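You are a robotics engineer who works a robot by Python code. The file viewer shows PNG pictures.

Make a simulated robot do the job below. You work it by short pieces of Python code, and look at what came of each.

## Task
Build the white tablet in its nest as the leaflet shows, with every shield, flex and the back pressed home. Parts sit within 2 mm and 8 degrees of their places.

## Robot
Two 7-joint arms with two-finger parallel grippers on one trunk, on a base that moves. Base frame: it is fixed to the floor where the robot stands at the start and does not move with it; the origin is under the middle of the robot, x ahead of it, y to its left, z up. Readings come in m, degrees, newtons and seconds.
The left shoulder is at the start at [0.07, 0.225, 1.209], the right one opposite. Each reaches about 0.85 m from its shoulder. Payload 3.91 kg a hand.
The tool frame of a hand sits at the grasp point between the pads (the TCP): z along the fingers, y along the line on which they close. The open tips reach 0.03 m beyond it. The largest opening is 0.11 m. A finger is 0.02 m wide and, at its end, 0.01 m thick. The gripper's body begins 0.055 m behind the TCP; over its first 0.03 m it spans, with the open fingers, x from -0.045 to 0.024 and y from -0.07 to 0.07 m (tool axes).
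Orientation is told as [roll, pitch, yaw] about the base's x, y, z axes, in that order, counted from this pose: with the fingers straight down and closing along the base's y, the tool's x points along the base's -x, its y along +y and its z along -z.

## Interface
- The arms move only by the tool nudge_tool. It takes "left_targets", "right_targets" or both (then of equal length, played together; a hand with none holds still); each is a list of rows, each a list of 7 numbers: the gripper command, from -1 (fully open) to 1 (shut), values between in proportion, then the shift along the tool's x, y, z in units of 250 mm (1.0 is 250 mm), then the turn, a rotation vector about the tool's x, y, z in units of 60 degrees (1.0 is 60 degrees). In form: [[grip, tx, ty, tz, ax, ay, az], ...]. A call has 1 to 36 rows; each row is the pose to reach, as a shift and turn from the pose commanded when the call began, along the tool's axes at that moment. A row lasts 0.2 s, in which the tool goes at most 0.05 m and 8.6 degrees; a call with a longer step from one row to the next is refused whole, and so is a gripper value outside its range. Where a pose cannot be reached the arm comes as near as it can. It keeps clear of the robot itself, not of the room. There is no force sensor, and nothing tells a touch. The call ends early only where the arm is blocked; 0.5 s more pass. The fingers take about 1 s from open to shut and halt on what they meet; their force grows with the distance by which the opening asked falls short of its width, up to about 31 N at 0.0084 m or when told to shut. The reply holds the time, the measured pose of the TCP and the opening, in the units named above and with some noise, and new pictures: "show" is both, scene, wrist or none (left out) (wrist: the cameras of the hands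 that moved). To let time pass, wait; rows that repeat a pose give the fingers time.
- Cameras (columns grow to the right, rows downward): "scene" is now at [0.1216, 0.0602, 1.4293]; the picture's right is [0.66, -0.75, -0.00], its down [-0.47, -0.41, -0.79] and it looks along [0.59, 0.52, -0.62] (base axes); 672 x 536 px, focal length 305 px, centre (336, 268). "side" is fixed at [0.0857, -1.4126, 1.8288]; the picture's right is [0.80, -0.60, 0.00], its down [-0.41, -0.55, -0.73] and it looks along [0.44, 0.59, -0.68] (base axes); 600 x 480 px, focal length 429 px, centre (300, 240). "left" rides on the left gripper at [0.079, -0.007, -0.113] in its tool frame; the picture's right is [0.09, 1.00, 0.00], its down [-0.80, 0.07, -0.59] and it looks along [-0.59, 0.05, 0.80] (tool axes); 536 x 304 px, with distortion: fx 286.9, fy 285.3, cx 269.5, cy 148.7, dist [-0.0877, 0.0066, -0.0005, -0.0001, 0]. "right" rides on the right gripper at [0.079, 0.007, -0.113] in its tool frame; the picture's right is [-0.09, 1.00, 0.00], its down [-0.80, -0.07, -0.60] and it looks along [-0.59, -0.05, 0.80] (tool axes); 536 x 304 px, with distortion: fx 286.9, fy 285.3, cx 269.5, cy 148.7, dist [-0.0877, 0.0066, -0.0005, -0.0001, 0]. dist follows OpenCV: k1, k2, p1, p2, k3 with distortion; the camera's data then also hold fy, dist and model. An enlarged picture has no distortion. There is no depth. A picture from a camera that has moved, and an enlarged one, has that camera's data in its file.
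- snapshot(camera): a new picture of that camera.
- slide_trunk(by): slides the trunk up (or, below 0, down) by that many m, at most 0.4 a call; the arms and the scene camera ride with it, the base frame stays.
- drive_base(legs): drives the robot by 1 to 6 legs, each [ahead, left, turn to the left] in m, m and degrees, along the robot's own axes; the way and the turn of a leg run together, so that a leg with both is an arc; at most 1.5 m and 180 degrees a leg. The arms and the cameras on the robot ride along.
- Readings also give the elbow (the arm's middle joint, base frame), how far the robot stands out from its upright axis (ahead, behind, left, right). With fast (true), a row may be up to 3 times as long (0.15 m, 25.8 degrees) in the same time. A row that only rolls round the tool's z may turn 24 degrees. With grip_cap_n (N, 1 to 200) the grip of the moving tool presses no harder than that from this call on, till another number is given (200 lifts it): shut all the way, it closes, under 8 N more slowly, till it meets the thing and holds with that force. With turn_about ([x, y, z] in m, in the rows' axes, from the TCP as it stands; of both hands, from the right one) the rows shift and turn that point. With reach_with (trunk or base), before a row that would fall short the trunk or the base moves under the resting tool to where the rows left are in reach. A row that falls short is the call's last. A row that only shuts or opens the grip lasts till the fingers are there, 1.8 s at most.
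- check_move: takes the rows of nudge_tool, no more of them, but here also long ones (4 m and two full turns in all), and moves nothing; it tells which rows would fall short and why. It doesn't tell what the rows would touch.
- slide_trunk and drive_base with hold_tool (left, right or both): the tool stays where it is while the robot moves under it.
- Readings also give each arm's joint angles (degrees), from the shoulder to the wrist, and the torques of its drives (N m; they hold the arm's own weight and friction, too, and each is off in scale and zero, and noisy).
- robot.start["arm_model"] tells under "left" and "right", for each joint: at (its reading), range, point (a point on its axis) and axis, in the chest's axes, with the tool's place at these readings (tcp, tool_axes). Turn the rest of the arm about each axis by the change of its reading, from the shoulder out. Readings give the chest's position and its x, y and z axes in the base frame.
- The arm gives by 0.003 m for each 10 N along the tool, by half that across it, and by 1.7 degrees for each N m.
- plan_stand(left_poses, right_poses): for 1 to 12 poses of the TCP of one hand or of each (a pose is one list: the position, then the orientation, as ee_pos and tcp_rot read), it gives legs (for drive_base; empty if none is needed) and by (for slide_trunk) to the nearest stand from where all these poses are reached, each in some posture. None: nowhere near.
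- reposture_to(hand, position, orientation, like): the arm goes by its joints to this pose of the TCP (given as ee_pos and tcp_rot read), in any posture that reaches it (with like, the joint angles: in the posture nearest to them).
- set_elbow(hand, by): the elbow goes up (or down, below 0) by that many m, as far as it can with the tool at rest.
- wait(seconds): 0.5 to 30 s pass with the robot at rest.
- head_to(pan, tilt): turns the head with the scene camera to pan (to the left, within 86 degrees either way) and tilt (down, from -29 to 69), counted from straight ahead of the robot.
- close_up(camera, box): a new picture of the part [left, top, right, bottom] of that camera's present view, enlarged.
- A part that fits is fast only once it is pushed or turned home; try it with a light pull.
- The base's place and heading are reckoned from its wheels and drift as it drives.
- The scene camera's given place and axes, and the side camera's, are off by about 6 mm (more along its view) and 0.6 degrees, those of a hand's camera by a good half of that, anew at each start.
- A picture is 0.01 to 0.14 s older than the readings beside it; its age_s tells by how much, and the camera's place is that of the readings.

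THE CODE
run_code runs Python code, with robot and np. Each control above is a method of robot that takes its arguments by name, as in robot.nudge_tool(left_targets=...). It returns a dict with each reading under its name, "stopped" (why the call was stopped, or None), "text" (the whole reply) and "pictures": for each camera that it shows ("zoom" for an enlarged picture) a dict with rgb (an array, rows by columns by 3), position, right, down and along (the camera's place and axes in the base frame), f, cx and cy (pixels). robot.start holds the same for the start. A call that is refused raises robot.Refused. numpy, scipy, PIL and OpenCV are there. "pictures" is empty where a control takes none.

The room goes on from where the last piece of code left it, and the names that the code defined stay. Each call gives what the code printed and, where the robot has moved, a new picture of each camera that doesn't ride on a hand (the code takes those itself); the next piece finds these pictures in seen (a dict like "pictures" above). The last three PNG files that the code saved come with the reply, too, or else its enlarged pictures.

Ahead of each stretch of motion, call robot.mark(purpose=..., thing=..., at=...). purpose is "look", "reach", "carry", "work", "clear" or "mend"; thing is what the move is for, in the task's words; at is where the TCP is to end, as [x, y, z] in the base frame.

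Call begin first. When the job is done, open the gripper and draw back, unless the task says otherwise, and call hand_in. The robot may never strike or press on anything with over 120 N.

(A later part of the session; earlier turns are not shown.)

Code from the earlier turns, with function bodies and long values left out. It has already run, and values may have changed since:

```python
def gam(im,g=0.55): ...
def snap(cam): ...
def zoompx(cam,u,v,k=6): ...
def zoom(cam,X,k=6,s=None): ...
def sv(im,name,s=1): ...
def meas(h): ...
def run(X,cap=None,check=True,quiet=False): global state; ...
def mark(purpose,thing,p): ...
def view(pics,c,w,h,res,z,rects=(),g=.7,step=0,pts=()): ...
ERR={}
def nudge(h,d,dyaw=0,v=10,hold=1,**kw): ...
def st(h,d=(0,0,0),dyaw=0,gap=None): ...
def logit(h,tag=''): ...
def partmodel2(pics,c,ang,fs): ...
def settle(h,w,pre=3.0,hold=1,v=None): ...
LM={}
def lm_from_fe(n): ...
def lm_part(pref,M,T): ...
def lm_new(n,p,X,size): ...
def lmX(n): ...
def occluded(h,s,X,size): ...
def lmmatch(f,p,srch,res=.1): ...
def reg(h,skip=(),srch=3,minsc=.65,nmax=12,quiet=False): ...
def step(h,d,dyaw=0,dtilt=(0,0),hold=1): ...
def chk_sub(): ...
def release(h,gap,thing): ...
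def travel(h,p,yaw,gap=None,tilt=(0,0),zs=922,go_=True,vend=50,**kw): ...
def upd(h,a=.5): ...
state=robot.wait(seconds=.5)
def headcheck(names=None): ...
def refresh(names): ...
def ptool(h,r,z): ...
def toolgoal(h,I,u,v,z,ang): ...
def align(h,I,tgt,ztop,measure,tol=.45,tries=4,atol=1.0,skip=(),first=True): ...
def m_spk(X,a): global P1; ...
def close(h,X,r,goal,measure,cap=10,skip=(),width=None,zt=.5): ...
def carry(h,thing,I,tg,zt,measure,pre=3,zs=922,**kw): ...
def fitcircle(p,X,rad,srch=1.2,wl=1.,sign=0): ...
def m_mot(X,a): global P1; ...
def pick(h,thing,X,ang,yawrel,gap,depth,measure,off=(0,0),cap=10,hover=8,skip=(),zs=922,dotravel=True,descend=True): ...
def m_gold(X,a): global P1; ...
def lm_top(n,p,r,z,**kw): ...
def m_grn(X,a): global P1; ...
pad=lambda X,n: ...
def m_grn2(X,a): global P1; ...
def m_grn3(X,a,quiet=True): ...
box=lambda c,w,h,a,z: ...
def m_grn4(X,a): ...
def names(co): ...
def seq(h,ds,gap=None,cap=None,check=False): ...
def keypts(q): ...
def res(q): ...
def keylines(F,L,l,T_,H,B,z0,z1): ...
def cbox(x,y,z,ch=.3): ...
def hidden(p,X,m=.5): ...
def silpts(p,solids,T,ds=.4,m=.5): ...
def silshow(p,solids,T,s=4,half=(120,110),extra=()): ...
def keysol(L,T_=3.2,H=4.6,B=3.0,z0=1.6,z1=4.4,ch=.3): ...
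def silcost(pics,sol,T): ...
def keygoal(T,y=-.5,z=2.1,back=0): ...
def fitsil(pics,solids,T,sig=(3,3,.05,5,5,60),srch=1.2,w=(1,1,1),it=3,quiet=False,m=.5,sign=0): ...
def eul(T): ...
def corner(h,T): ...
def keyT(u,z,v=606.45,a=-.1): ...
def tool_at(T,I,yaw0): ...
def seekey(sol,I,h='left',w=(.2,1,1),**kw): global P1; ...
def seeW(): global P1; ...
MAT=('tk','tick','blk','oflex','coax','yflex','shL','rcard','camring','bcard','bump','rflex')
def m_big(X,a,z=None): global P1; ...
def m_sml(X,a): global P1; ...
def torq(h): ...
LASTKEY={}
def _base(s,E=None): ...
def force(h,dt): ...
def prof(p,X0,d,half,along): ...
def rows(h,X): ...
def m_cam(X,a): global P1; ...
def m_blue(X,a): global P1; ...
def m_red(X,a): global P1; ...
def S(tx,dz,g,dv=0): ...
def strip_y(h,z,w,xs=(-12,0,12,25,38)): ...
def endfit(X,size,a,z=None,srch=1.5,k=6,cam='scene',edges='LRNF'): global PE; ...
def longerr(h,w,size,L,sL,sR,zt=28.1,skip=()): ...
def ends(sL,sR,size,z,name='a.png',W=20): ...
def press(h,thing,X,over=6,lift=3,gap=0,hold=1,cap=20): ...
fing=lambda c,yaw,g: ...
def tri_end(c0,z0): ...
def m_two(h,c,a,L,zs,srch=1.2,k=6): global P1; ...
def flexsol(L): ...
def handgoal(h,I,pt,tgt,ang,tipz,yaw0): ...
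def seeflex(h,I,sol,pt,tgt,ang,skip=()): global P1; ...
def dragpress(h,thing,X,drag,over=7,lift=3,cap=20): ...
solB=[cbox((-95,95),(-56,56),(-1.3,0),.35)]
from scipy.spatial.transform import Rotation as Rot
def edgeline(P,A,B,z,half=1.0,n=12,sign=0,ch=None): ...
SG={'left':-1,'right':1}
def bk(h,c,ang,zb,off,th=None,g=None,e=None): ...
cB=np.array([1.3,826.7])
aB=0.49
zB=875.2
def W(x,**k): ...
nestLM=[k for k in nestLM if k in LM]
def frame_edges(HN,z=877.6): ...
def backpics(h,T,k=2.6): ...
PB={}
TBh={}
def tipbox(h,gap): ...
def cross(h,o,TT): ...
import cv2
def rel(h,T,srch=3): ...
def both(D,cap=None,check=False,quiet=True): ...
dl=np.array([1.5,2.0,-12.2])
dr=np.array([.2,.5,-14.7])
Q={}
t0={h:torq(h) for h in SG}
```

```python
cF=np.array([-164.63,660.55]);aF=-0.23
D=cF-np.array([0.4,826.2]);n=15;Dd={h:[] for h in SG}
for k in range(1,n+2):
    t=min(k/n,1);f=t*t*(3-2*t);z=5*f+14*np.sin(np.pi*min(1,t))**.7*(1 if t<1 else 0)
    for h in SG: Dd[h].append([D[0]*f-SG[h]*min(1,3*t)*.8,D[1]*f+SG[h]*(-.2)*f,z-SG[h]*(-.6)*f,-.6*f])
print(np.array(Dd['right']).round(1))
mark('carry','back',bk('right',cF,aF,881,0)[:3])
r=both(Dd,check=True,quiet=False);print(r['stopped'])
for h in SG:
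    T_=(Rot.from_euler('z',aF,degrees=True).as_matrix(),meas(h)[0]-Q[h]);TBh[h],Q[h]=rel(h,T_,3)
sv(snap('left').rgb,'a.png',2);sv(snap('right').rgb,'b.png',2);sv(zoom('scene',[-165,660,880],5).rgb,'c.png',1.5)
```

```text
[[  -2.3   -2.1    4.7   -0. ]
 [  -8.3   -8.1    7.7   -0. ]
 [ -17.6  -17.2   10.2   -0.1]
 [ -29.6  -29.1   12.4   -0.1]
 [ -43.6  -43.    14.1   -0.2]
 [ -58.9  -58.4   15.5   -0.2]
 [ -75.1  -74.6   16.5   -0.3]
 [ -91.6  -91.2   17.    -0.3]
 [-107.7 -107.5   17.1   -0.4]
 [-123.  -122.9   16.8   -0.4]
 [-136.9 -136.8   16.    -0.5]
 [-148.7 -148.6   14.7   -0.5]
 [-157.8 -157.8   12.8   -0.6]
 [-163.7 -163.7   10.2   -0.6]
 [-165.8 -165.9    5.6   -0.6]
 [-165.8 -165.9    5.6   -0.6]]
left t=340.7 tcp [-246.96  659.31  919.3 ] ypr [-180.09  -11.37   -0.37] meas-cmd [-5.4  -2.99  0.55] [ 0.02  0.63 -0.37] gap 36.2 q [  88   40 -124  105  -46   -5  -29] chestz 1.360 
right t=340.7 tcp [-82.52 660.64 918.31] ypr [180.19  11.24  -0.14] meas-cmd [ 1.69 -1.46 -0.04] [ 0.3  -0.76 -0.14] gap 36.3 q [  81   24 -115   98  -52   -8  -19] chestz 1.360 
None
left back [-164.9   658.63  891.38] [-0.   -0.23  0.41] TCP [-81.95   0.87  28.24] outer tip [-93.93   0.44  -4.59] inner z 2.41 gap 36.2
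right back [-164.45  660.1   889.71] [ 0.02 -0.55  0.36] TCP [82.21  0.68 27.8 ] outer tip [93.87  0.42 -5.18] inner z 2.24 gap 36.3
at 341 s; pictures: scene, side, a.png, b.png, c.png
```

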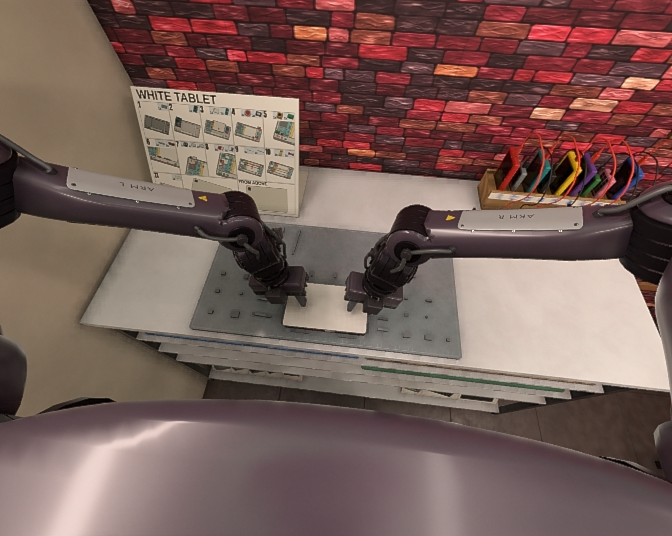

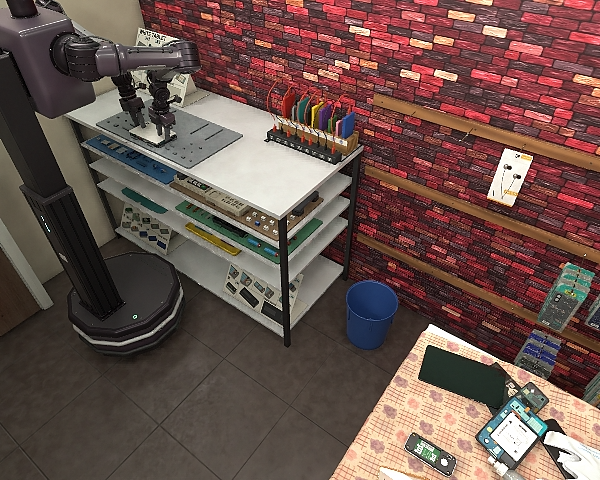

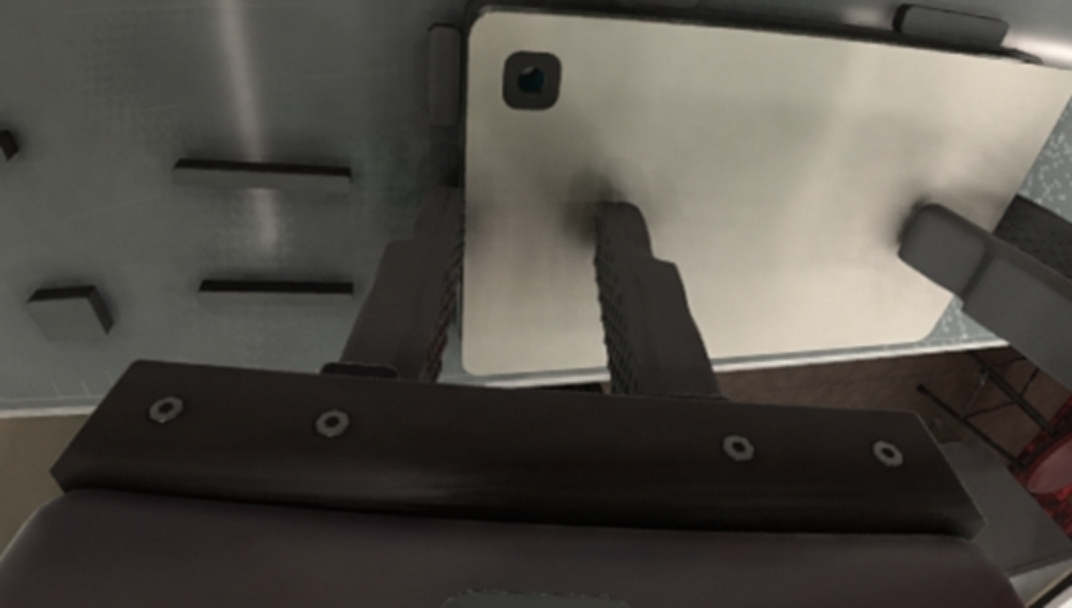

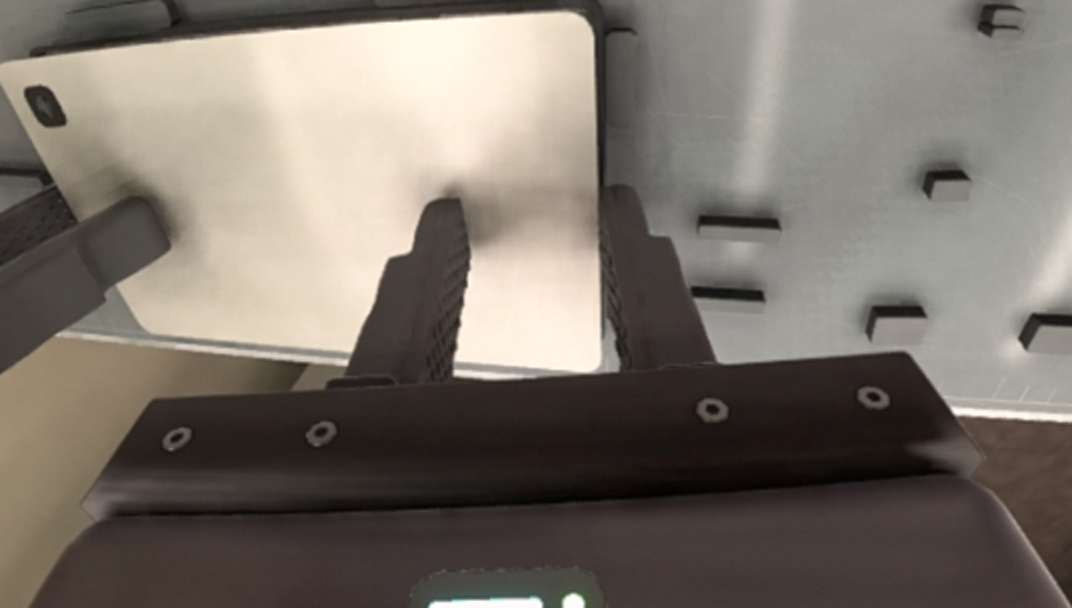

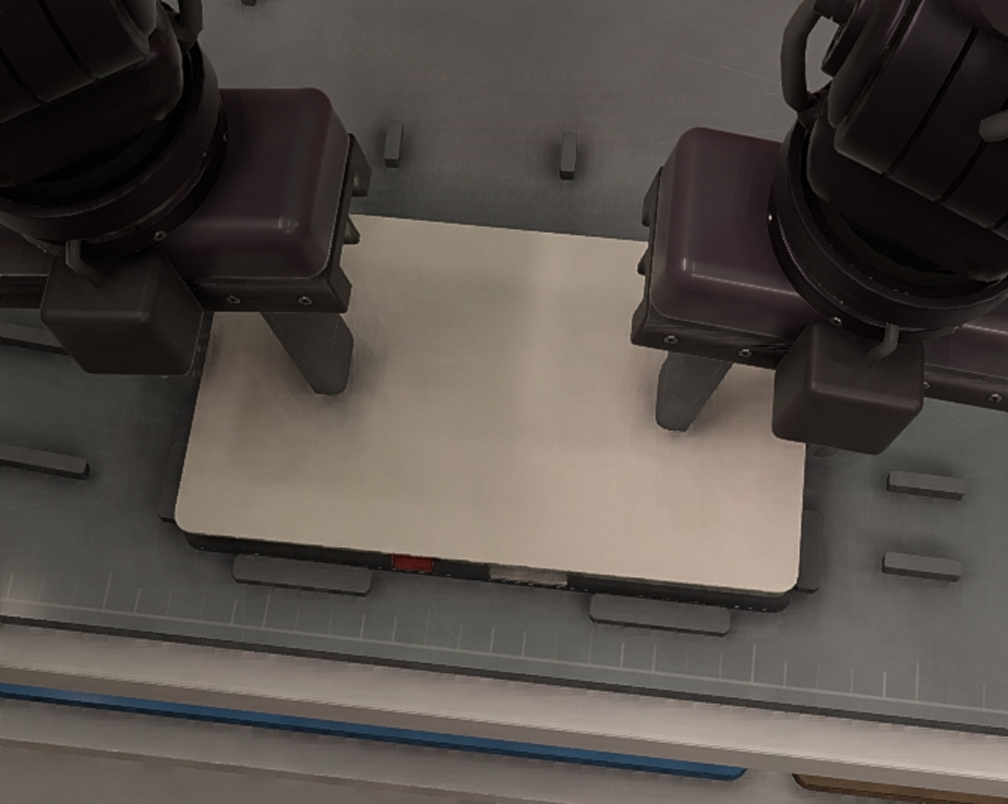

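```python
LM.pop('bump',None)
print(list(LM),MAT)
HB2=[zoom('scene',[u_,655,888],6) for u_ in(-215,-115)]
def headback(HB2,z,r0):
    L=edgeline(HB2[0],(r0[0]-95.2,r0[1]-48),(r0[0]-95.2,r0[1]-8),z,3,sign=-1);R=edgeline(HB2[1],(r0[0]+95.2,r0[1]-48),(r0[0]+95.2,r0[1]-12),z,3,sign=1)
    N1=edgeline(HB2[0],(r0[0]-87,r0[1]-56),(r0[0]-42,r0[1]-56),z,3,sign=1);N2=edgeline(HB2[1],(r0[0]+30,r0[1]-56),(r0[0]+87,r0[1]-56),z,3,sign=1)
    F=edgeline(HB2[0],(r0[0]-45,r0[1]+56),(r0[0]+35,r0[1]+56),z,3,sign=-1)
    a=np.degrees(np.arctan2(N2[0][1]-N1[0][1],N2[0][0]-N1[0][0]));vn=np.interp(F[0][0],[N1[0][0],N2[0][0]],[N1[0][1],N2[0][1]])
    uc=(L[0][0]+R[0][0])/2-29*np.radians(a);vc=(vn+F[0][1])/2+5*np.radians(a)
    print('z',z,'centre',round(uc,2),round(vc,2),'size',round(R[0][0]-L[0][0],2),round(F[0][1]-vn,2),'ang',round(a,2),'F ang',F[1],'res',L[2],R[2],N1[2],N2[2],F[2]);return np.array([uc,vc,a])
for z_ in(888,889,890,891): headback(HB2,z_,cF)
INN=tuple(k for k in nestLM if not k.startswith('blk'))
for h in SG:
    reg(h,skip=INN);TBh[h],Q[h]=rel(h,TBh[h],3)
```

```text
['tick1', 'tick2', 'tk-440', 'tk-400', 'tk-350', 'tk-300', 'tk-200', 'tk-155', 'tk-110', 'tk-60', 'tk40', 'tk80', 'tk115', 'batf0', 'batf1', 'subf3', 'spk1', 'spk2', 'mot', 'blkA', 'blkB', 'goldin', 'grn', 'redkey', 'camin', 'bluein', 'redin'] ('tk', 'tick', 'blk', 'oflex', 'coax', 'yflex', 'shL', 'rcard', 'camring', 'bcard', 'bump', 'rflex')
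z 888 centre -164.95 660.78 size 190.75 112.96 ang 0.19 F ang 0.23 res 0.009 0.056 0.088 0.031 0.012
z 889 centre -164.89 660.36 size 190.46 112.79 ang 0.19 F ang 0.23 res 0.011 0.056 0.095 0.032 0.013
z 890 centre -164.83 659.94 size 190.18 112.63 ang 0.2 F ang 0.23 res 0.007 0.046 0.101 0.031 0.013
z 891 centre -164.77 659.51 size 189.89 112.47 ang 0.21 F ang 0.22 res 0.011 0.049 0.132 0.031 0.01
NO LANDMARKS ['tick1', 'tk-110', 'tk-60', 'tick2', 'tk40']
left back [-164.92  658.64  891.37] [-0.   -0.24  0.39] TCP [-81.92   0.86  28.27] outer tip [-93.91   0.44  -4.56] inner z 2.43 gap 36.2
reg [ 1.51 -2.59 -0.66  0.01 -0.38  0.5 ] sd [1.57 1.   0.97] {'tk-300': 0.01}
right back [-162.93  657.45  889.  ] [ 0.06 -0.57  0.36] TCP [82.2   0.69 27.83] outer tip [93.86  0.43 -5.14] inner z 2.27 gap 36.3
at 341 s; pictures: 4031_zoom.png, 4033_zoom.png, 4035_zoom.png
```

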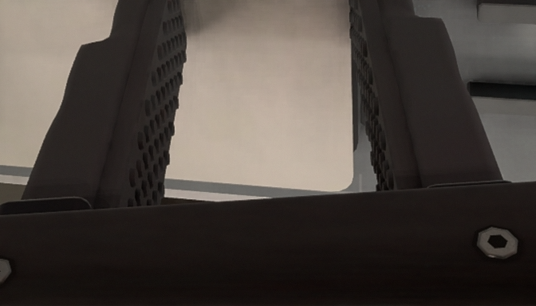

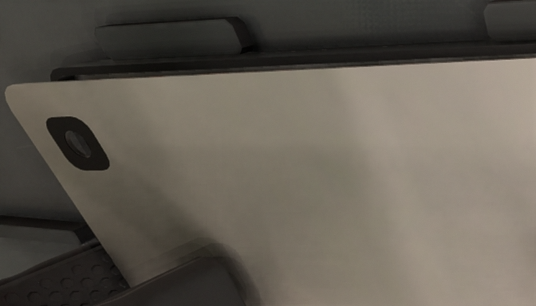

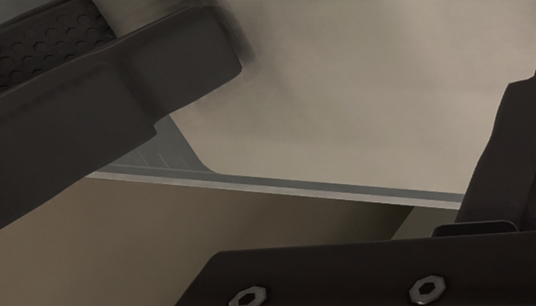

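```python
ERR.pop(LASTKEY['right'],None) if isinstance(LASTKEY,dict) and 'right' in LASTKEY else print(LASTKEY)
mark('carry','back',bk('right',cF,aF,881,0)[:3])
dl=np.array([.2-1.0,1.0,-6.3,-.4]);dr=np.array([.2+1.0,-.3,-6.3,-.4])
r=both({'left':[dl*.35,dl*.75,dl,dl],'right':[dr*.35,dr*.75,dr,dr]},quiet=False)
for h in SG:
    T_=(Rot.from_euler('z',aF,degrees=True).as_matrix(),meas(h)[0]-Q[h]);TBh[h],Q[h]=rel(h,T_,3)
HB2=[zoom('scene',[u_,655,883],6) for u_ in(-215,-115)]
for z_ in(882,883,884,885): headback(HB2,z_,cF)
sv(gam(PB['left'][0].rgb),'a.png',2);sv(gam(PB['right'][0].rgb),'b.png',2);sv(HB2[0].rgb,'c.png',1.5)
```

```text
left t=341.5 tcp [-247.63  662.13  913.15] ypr [-180.44  -11.52   -0.43] meas-cmd [-5.27 -1.17  0.7 ] [ 0.07  0.48 -0.43] gap 35.6 q [  87   39 -124  104  -45   -5  -30] chestz 1.361 
right t=341.5 tcp [-82.4  658.67 911.4 ] ypr [179.65  11.25  -0.34] meas-cmd [ 0.6  -3.14 -0.65] [ 0.16 -0.75 -0.34] gap 36.1 q [  80   24 -115   97  -52   -9  -19] chestz 1.361 
left back [-165.34  661.04  884.99] [-0.3  -0.11  0.29] TCP [-82.23   0.8   28.32] outer tip [-93.77   0.42  -4.51] inner z 2.53 gap 35.6
right back [-164.44  658.63  883.26] [-0.38 -0.3   0.24] TCP [82.19  0.7  27.7 ] outer tip [93.88  0.37 -5.21] inner z 2.02 gap 36.1
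z 882 centre -165.05 660.92 size 190.65 112.9 ang -0.36 F ang -0.32 res 0.012 0.025 0.092 0.065 0.007
z 883 centre -164.99 660.5 size 190.36 112.73 ang -0.36 F ang -0.32 res 0.015 0.041 0.092 0.064 0.012
z 884 centre -164.91 660.09 size 190.08 112.55 ang -0.37 F ang -0.33 res 0.011 0.057 0.097 0.061 0.013
z 885 centre -164.85 659.68 size 189.81 112.39 ang -0.37 F ang -0.33 res 0.014 0.064 0.093 0.063 0.013
at 342 s; pictures: scene, side, a.png, b.png, c.png
```

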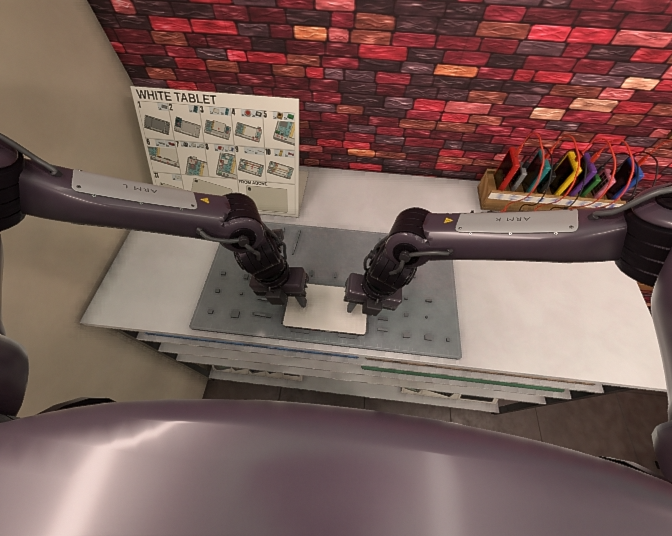

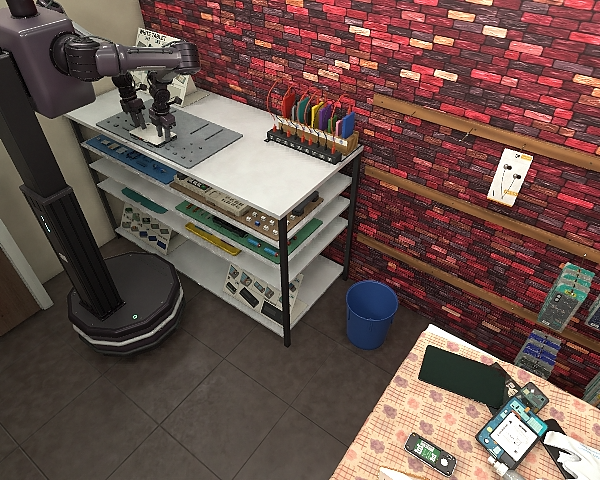

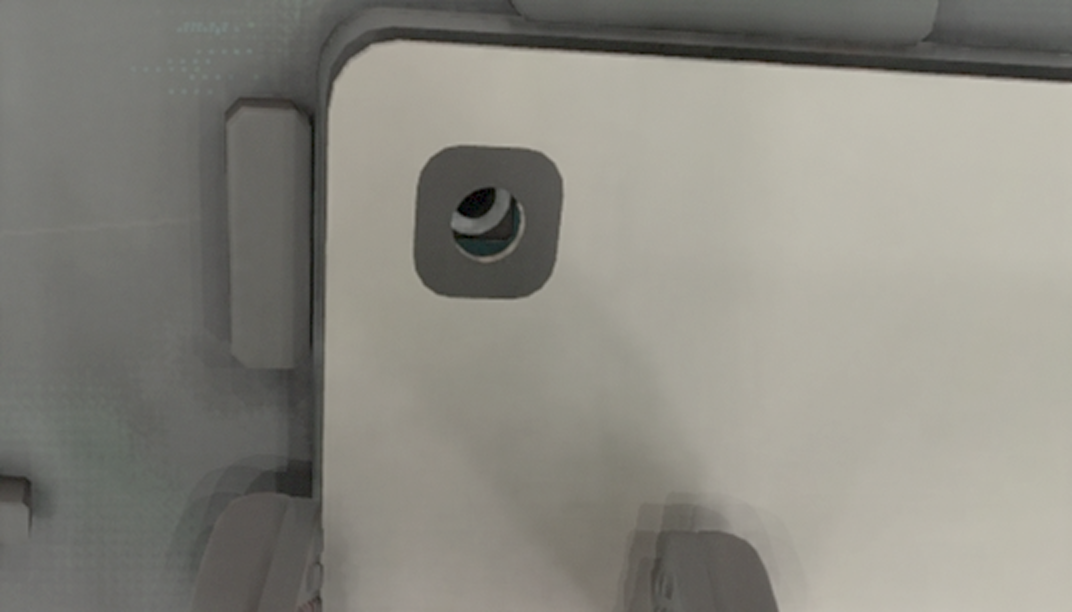

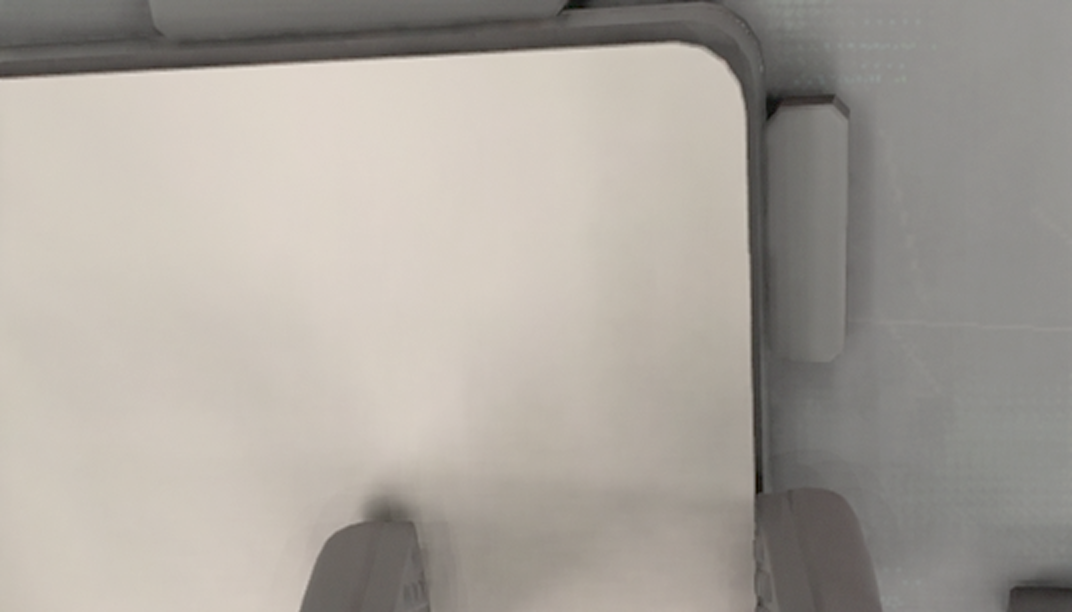

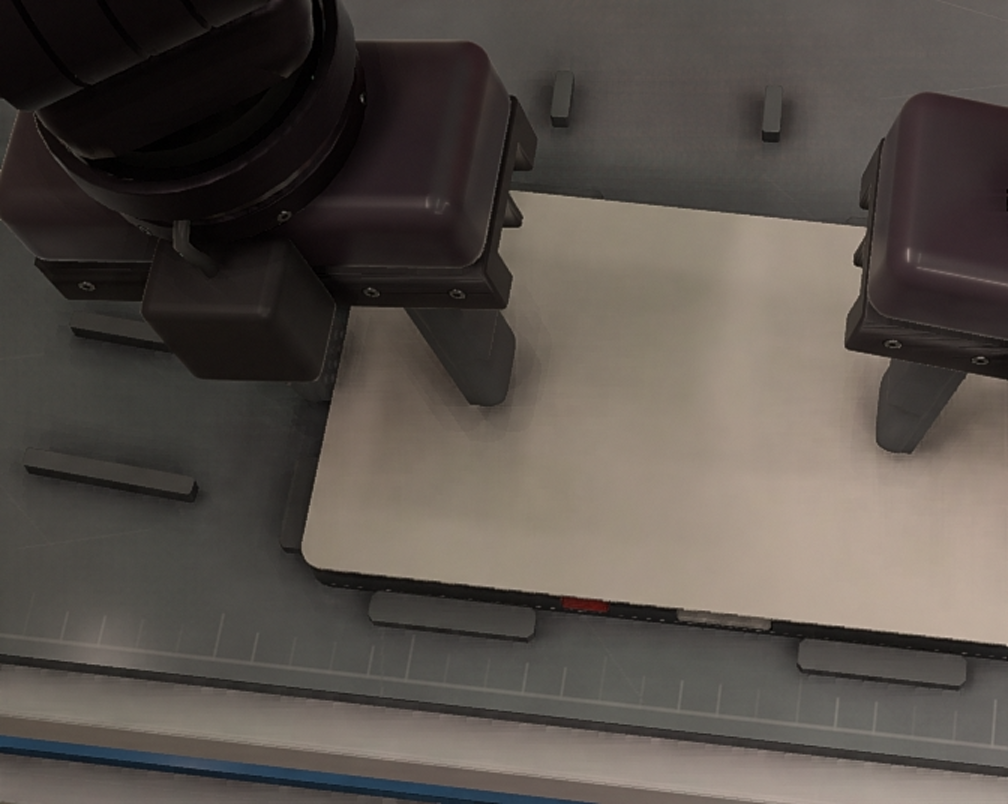

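```python
mark('clear','back',meas('right')[0]+[8,0,0])
S_=[2,3.5,4.6,5.4,6.2,7,8,8]
r=both({h:[[SG[h]*s+.3*min(1,s/4),0,-.6*min(1,s/4)] for s in S_] for h in SG},quiet=False)
HB2=[zoom('scene',[u_,655,879],6) for u_ in(-215,-115)]
for z_ in(878,879,880,881): headback(HB2,z_,cF)
for h in SG:
    T_=(Rot.from_euler('z',aF,degrees=True).as_matrix(),TBh[h][1]-[0,0,4.3]);TBh[h],Q[h]=rel(h,T_,3)
sv(gam(PB['left'][0].rgb),'a.png',2);sv(gam(PB['right'][0].rgb),'b.png',2);sv(HB2[0].rgb,'c.png',1.5)
```

```text
left t=344.0 tcp [-250.83  661.14  912.53] ypr [-180.62  -12.04   -0.29] meas-cmd [-0.77 -2.15  0.68] [-0.11 -0.04 -0.29] gap 35.0 q [  87   40 -124  104  -45   -4  -31] chestz 1.361 
right t=344.0 tcp [-75.2  659.69 910.8 ] ypr [179.72  11.81  -0.28] meas-cmd [-0.5  -2.11 -0.65] [ 0.23 -0.19 -0.28] gap 35.5 q [  80   25 -115   98  -51   -8  -20] chestz 1.361 
z 878 centre -164.97 660.79 size 190.36 112.33 ang -0.2 F ang -0.18 res 0.012 0.044 0.022 0.02 0.014
z 879 centre -164.89 660.38 size 190.1 112.17 ang -0.2 F ang -0.19 res 0.011 0.035 0.019 0.018 0.011
z 880 centre -164.83 659.96 size 189.8 112.0 ang -0.2 F ang -0.2 res 0.013 0.051 0.02 0.022 0.011
z 881 centre -164.76 659.55 size 189.53 111.84 ang -0.21 F ang -0.2 res 0.012 0.048 0.018 0.02 0.012
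left back [-164.88  660.28  879.64] [-0.21 -0.04  0.05] TCP [-85.93   0.58  32.95] outer tip [-96.83   0.46   0.07] inner z 7.34 gap 35.0
right back [-164.58  659.09  877.94] [-0.19 -0.11 -0.07] TCP [89.44  0.86 32.68] outer tip [100.63   0.72  -0.24] inner z 7.1 gap 35.5
at 344 s; pictures: scene, side, a.png, b.png, c.png
```

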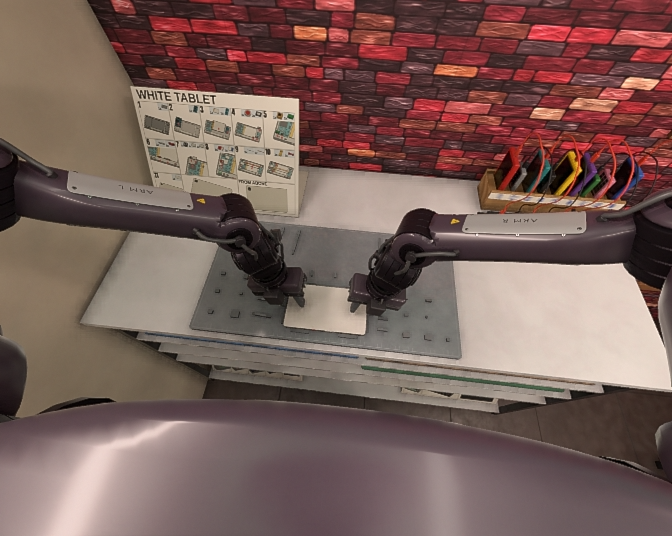

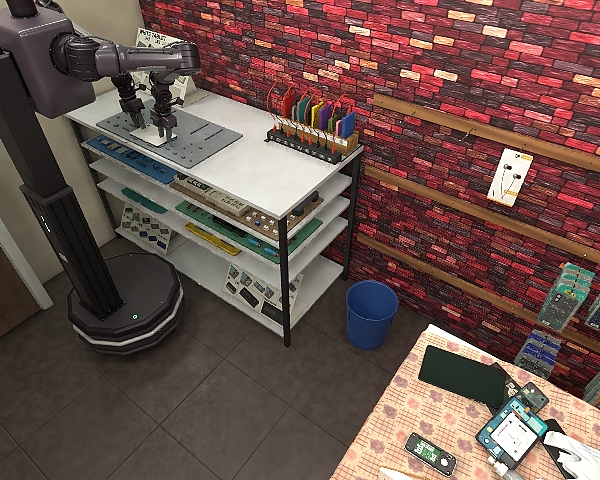

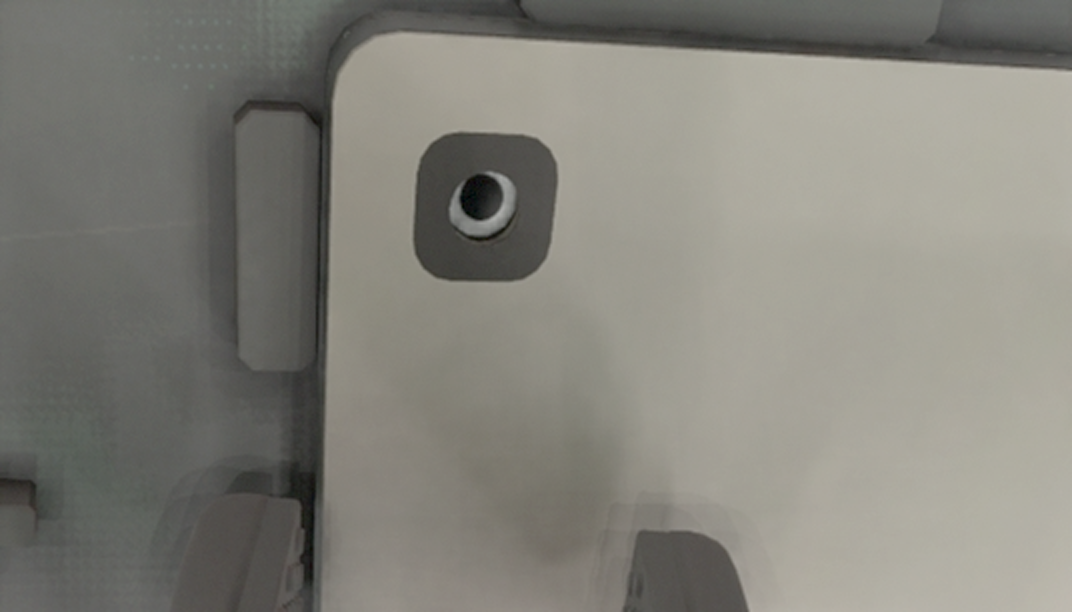

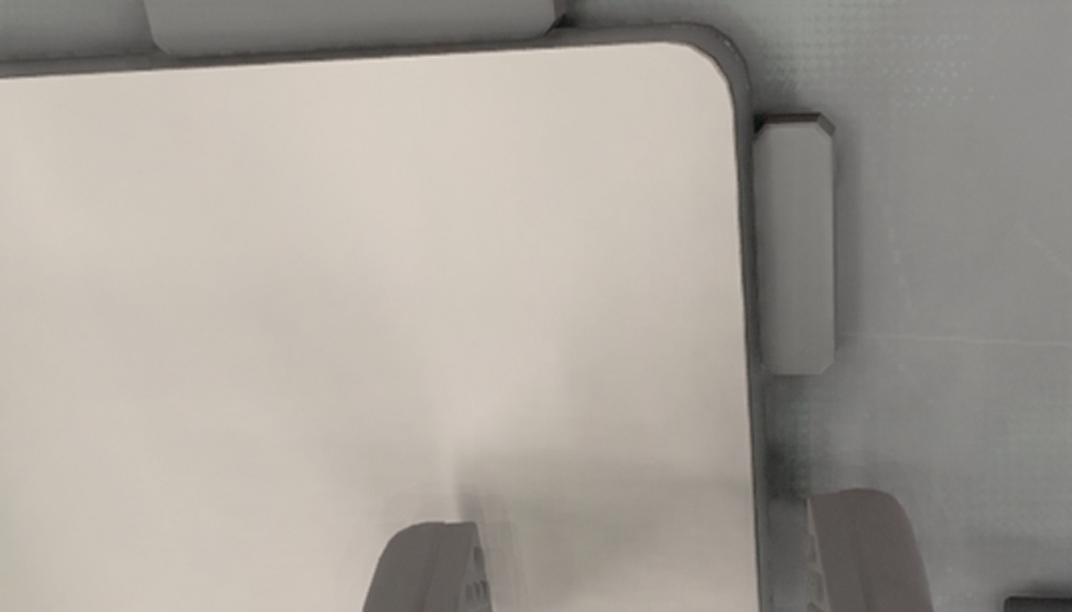

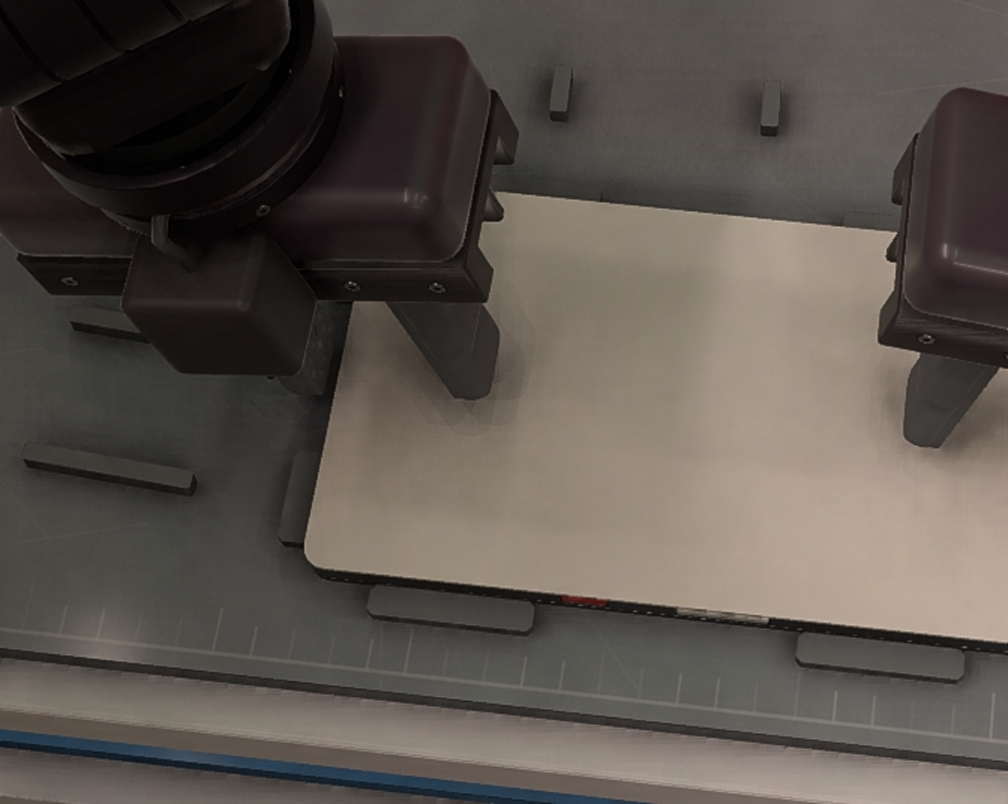

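```python
HB_before=HB2;PB_before=dict(PB);TB_before=dict(TBh)
Z1=zoompx('scene',195,185,6);sv(Z1.rgb,'a.png',1.5)
sv(gam(view(HB2,(-165,606),210,30,.16,877.6)),'b.png')
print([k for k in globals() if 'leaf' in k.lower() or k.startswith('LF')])
import glob;print(sorted(glob.glob('*.png'))[:40])
```

```text
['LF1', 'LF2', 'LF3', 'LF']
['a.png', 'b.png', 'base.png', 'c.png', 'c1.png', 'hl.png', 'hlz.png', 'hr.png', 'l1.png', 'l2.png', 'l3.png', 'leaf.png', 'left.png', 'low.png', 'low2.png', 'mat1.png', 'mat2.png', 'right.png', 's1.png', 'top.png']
at 344 s; pictures: a.png, b.png
```

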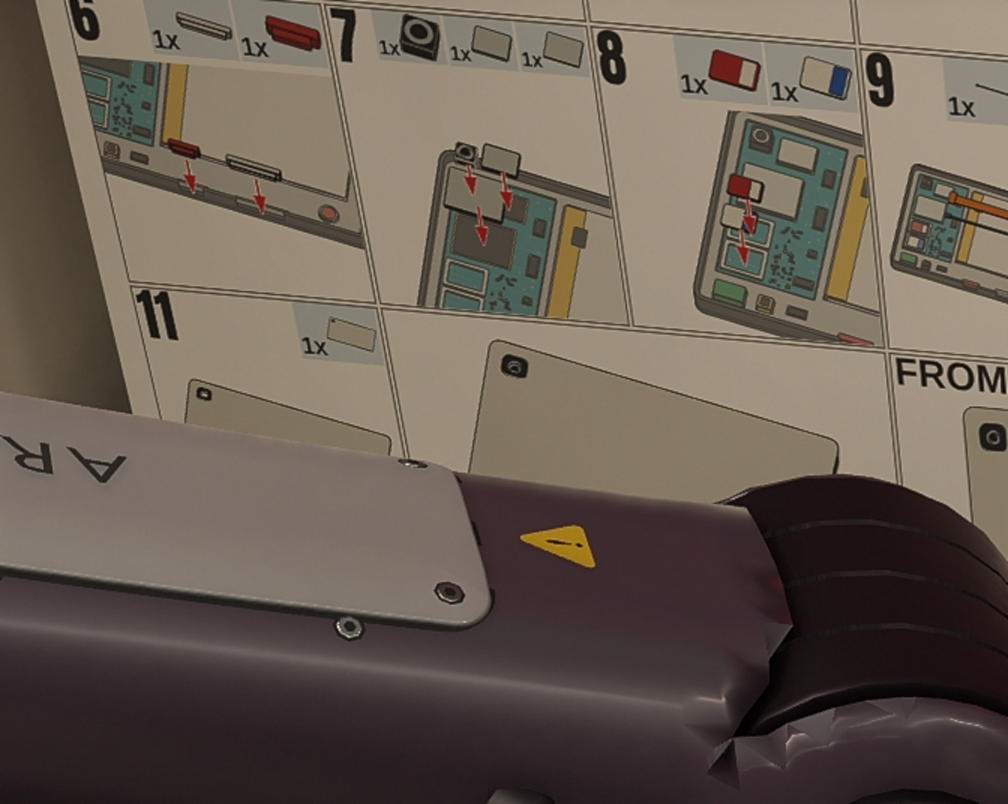

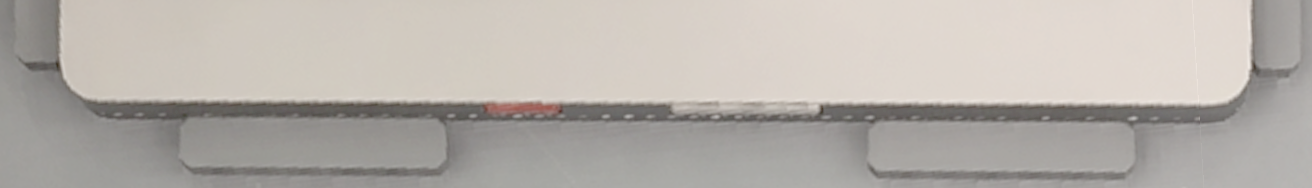

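View leaf.png

```text
The path leaf.png is not an absolute path, it should start with `/`. Maybe you meant /leaf.png?
```

```python
from PIL import Image
im=np.array(Image.open('leaf.png').convert('RGB'));print(im.shape);sv(im,'a.png')
```

```text
(536, 672, 3)
at 344 s; pictures: a.png
```

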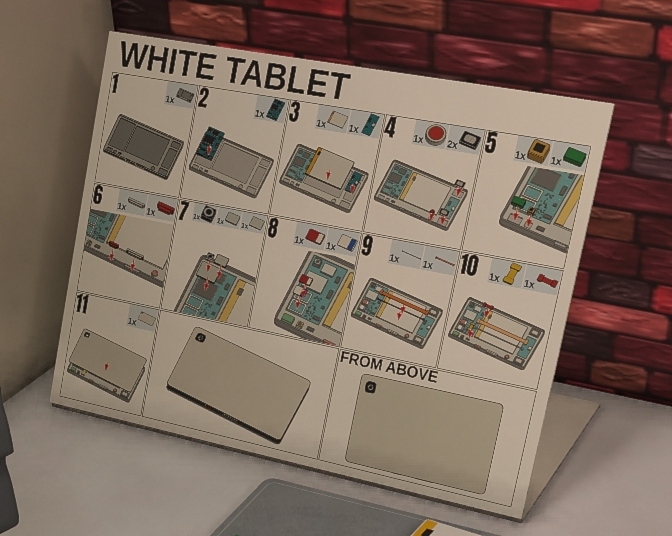

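```python
XP={}
for h in SG:
    s=SG[h];c=st(h);du=s*80-Q[h][0];zc=30.3-Q[h][2]
    def S(f,dz,g): x=c.copy();x[0]+=du*f;x[2]+=dz;x[4]=s*(12-8*f);x[6]=g;return x
    XP[h]=np.array([S(0,4,36),S(.3,6,24),S(.7,5,12),S(1,zc+5,0),S(1,zc+3,0),S(1,zc+1,0),S(1,zc-3,0),S(1,zc-6.5,0),S(1,zc-10,0),S(1,zc-10,0)])
t0={h:torq(h) for h in SG}
mark('work','back',[cF[0]+80,cF[1],908.5])
r=run(XP,20)
for h in SG: print(h,force(h,torq(h)-t0[h])[0].round(1))
HB2=[zoom('scene',[u_,655,879],6) for u_ in(-215,-115)]
headback(HB2,878.6,cF);headback(HB_before,878.6,cF)
sv(np.vstack([gam(view(H_,(-165,606),210,30,.16,877.6)) for H_ in(HB_before,HB2)]),'b.png')
```

```text
left t=346.0 tcp [-245.62  662.2   908.61] ypr [-180.51   -3.74   -0.01] meas-cmd [-1.5  -1.09  9.41] [ 0.    0.26 -0.01] gap 0.2 q [  87   32 -124  101  -52   -8  -24] chestz 1.362 
right t=346.0 tcp [-82.59 659.19 909.55] ypr [179.69   3.64   0.08] meas-cmd [ 1.56 -2.61 10.48] [ 0.2  -0.36  0.08] gap 0.0 q [  81   17 -116   92  -58   -9  -15] chestz 1.362 
left [ 0.   5.9 17.6]
right [-1.5 -5.8 19.6]
z 878.6 centre -164.58 660.64 size 190.08 112.23 ang -0.2 F ang -0.18 res 0.011 0.042 0.016 0.036 0.017
z 878.6 centre -164.92 660.54 size 190.19 112.24 ang -0.21 F ang -0.18 res 0.011 0.044 0.014 0.021 0.013
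at 346 s; pictures: scene, side, b.png
```

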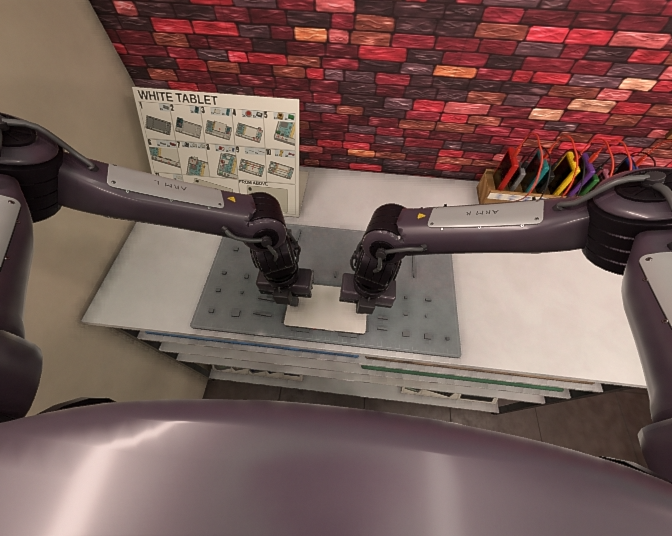

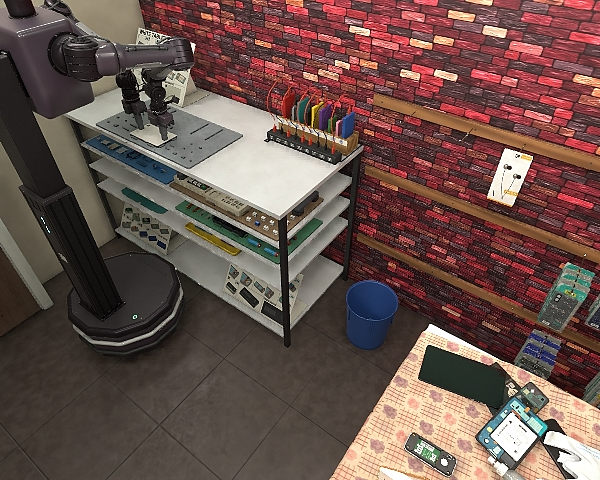

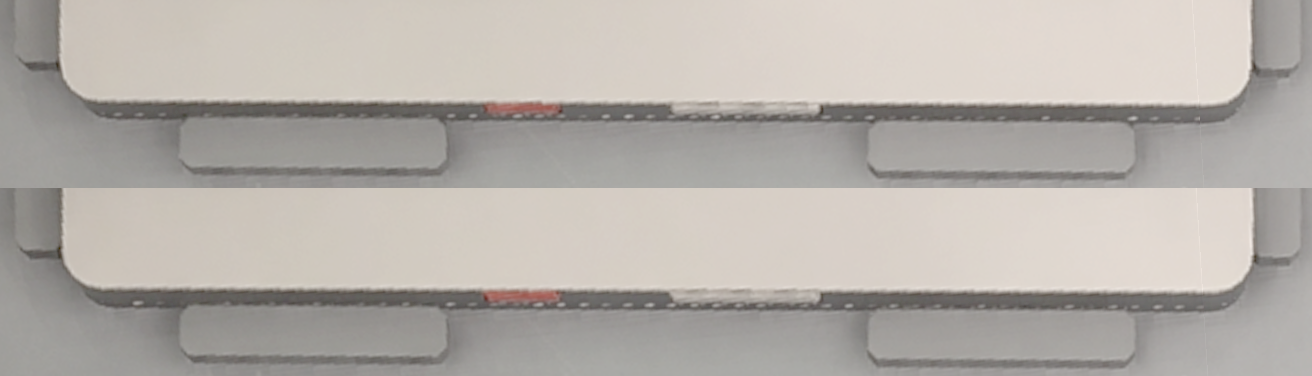

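```python
def shift(A,B,c,w,h,z,res=.06):
    a=view(A,c,w,h,res,z).astype(np.float32);b=view(B,c,w+3,h+3,res,z).astype(np.float32)
    a=cv2.GaussianBlur(a,(0,0),3);b=cv2.GaussianBlur(b,(0,0),3)
    m=cv2.matchTemplate(b,a,cv2.TM_CCOEFF_NORMED);_,mx,_,(x,y)=cv2.minMaxLoc(m)
    return round(mx,2),round((x-(m.shape[1]-1)/2)*res,2),round(-(y-(m.shape[0]-1)/2)*res,2)
for nm,c,w,h in [('red key',(-186.3,602.3),18,1.6),('white key',(-150.5,602.3),30,1.6),('block NL',(-219.5,596),50,8),('block NR',(-110,595),50,8),('back corner L',(-256,609),12,12),('back corner R',(-73,608.5),12,12)]:
    print(nm,shift(HB_before,HB2,c,w,h,877.6))
sv(np.hstack([gam(view(H_,(-186,604),30,14,.05,877.6)) for H_ in(HB_before,HB2)]),'a.png')
Pl=zoom('left',[-248,704,878.6],4);Pr=zoom('right',[-80,706,878.6],4);sv(gam(Pl.rgb),'b.png',2);sv(gam(Pr.rgb),'c.png',2)
```

```text
red key (0.83, -0.12, -0.06)
white key (0.94, 0.06, -0.06)
block NL (0.97, 0.06, -0.06)
block NR (0.97, 0.0, -0.06)
back corner L (1.0, 0.36, 0.06)
back corner R (1.0, 0.3, 0.12)
at 350 s; pictures: a.png, b.png, c.png
```

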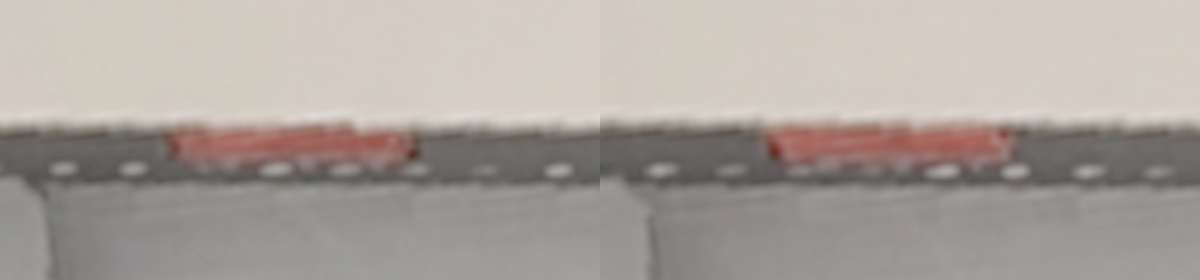

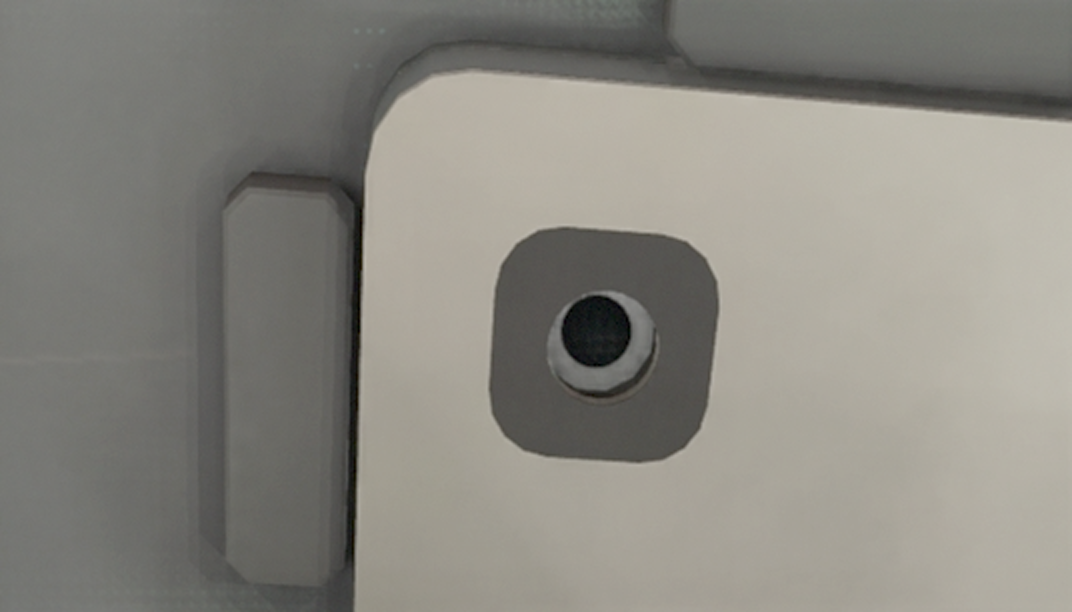

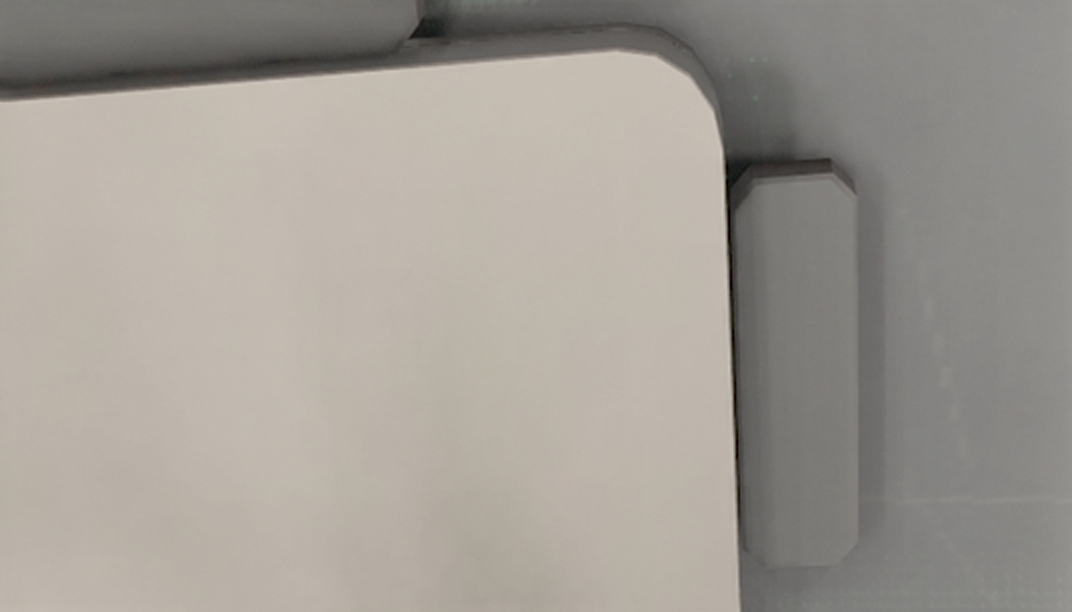

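```python
HB_pressed=HB2
mark('work','back',[cF[0]+85,cF[1],908.5])
Dp=[[0,0,4],[0,0,7],[2,0,7],[4,0,7],[5.5,0,7],[5.5,0,7]]
r=both({'left':Dp,'right':Dp},quiet=False)
for h in SG: print(h,force(h,torq(h)-t0[h])[0].round(1))
HB2=[zoom('scene',[u_,655,879],6) for u_ in(-215,-115)]
for nm,c,w,h in [('red key',(-186.3,602.3),18,1.6),('white key',(-150.5,602.3),30,1.6),('block NL',(-219.5,596),50,8),('block NR',(-110,595),50,8),('back corner L',(-256,609),12,12),('back corner R',(-73,608.5),12,12)]:
    print(nm,shift(HB_pressed,HB2,c,w,h,877.6))
headback(HB2,878.6,cF)
sv(np.vstack([gam(view(H_,(-165,606),210,30,.16,877.6)) for H_ in(HB_pressed,HB2)]),'b.png')
```

```text
left t=351.6 tcp [-244.55  662.93  909.57] ypr [-180.46   -3.65   -0.36] meas-cmd [-5.92 -0.36  3.37] [ 0.05  0.35 -0.36] gap 0.2 q [  87   32 -123  101  -53   -8  -24] chestz 1.360 
right t=351.6 tcp [-82.89 659.65 909.68] ypr [179.67   4.25   0.03] meas-cmd [-4.25 -2.15  3.61] [0.18 0.25 0.03] gap 0.0 q [  82   18 -116   94  -58   -9  -15] chestz 1.360 
left [-1.1  7.3  5.9]
right [-0.2  4.3  3.6]
red key (0.8, -1.26, 0.24)
white key (0.84, 1.44, 0.24)
block NL (0.98, -0.06, 0.12)
block NR (0.98, 0.0, 0.12)
back corner L (1.0, 0.24, 0.3)
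back corner R (1.0, 0.3, 0.06)
z 878.6 centre -164.25 660.83 size 190.19 112.25 ang -0.27 F ang -0.25 res 0.011 0.052 0.018 0.033 0.011
at 352 s; pictures: scene, side, b.png
```

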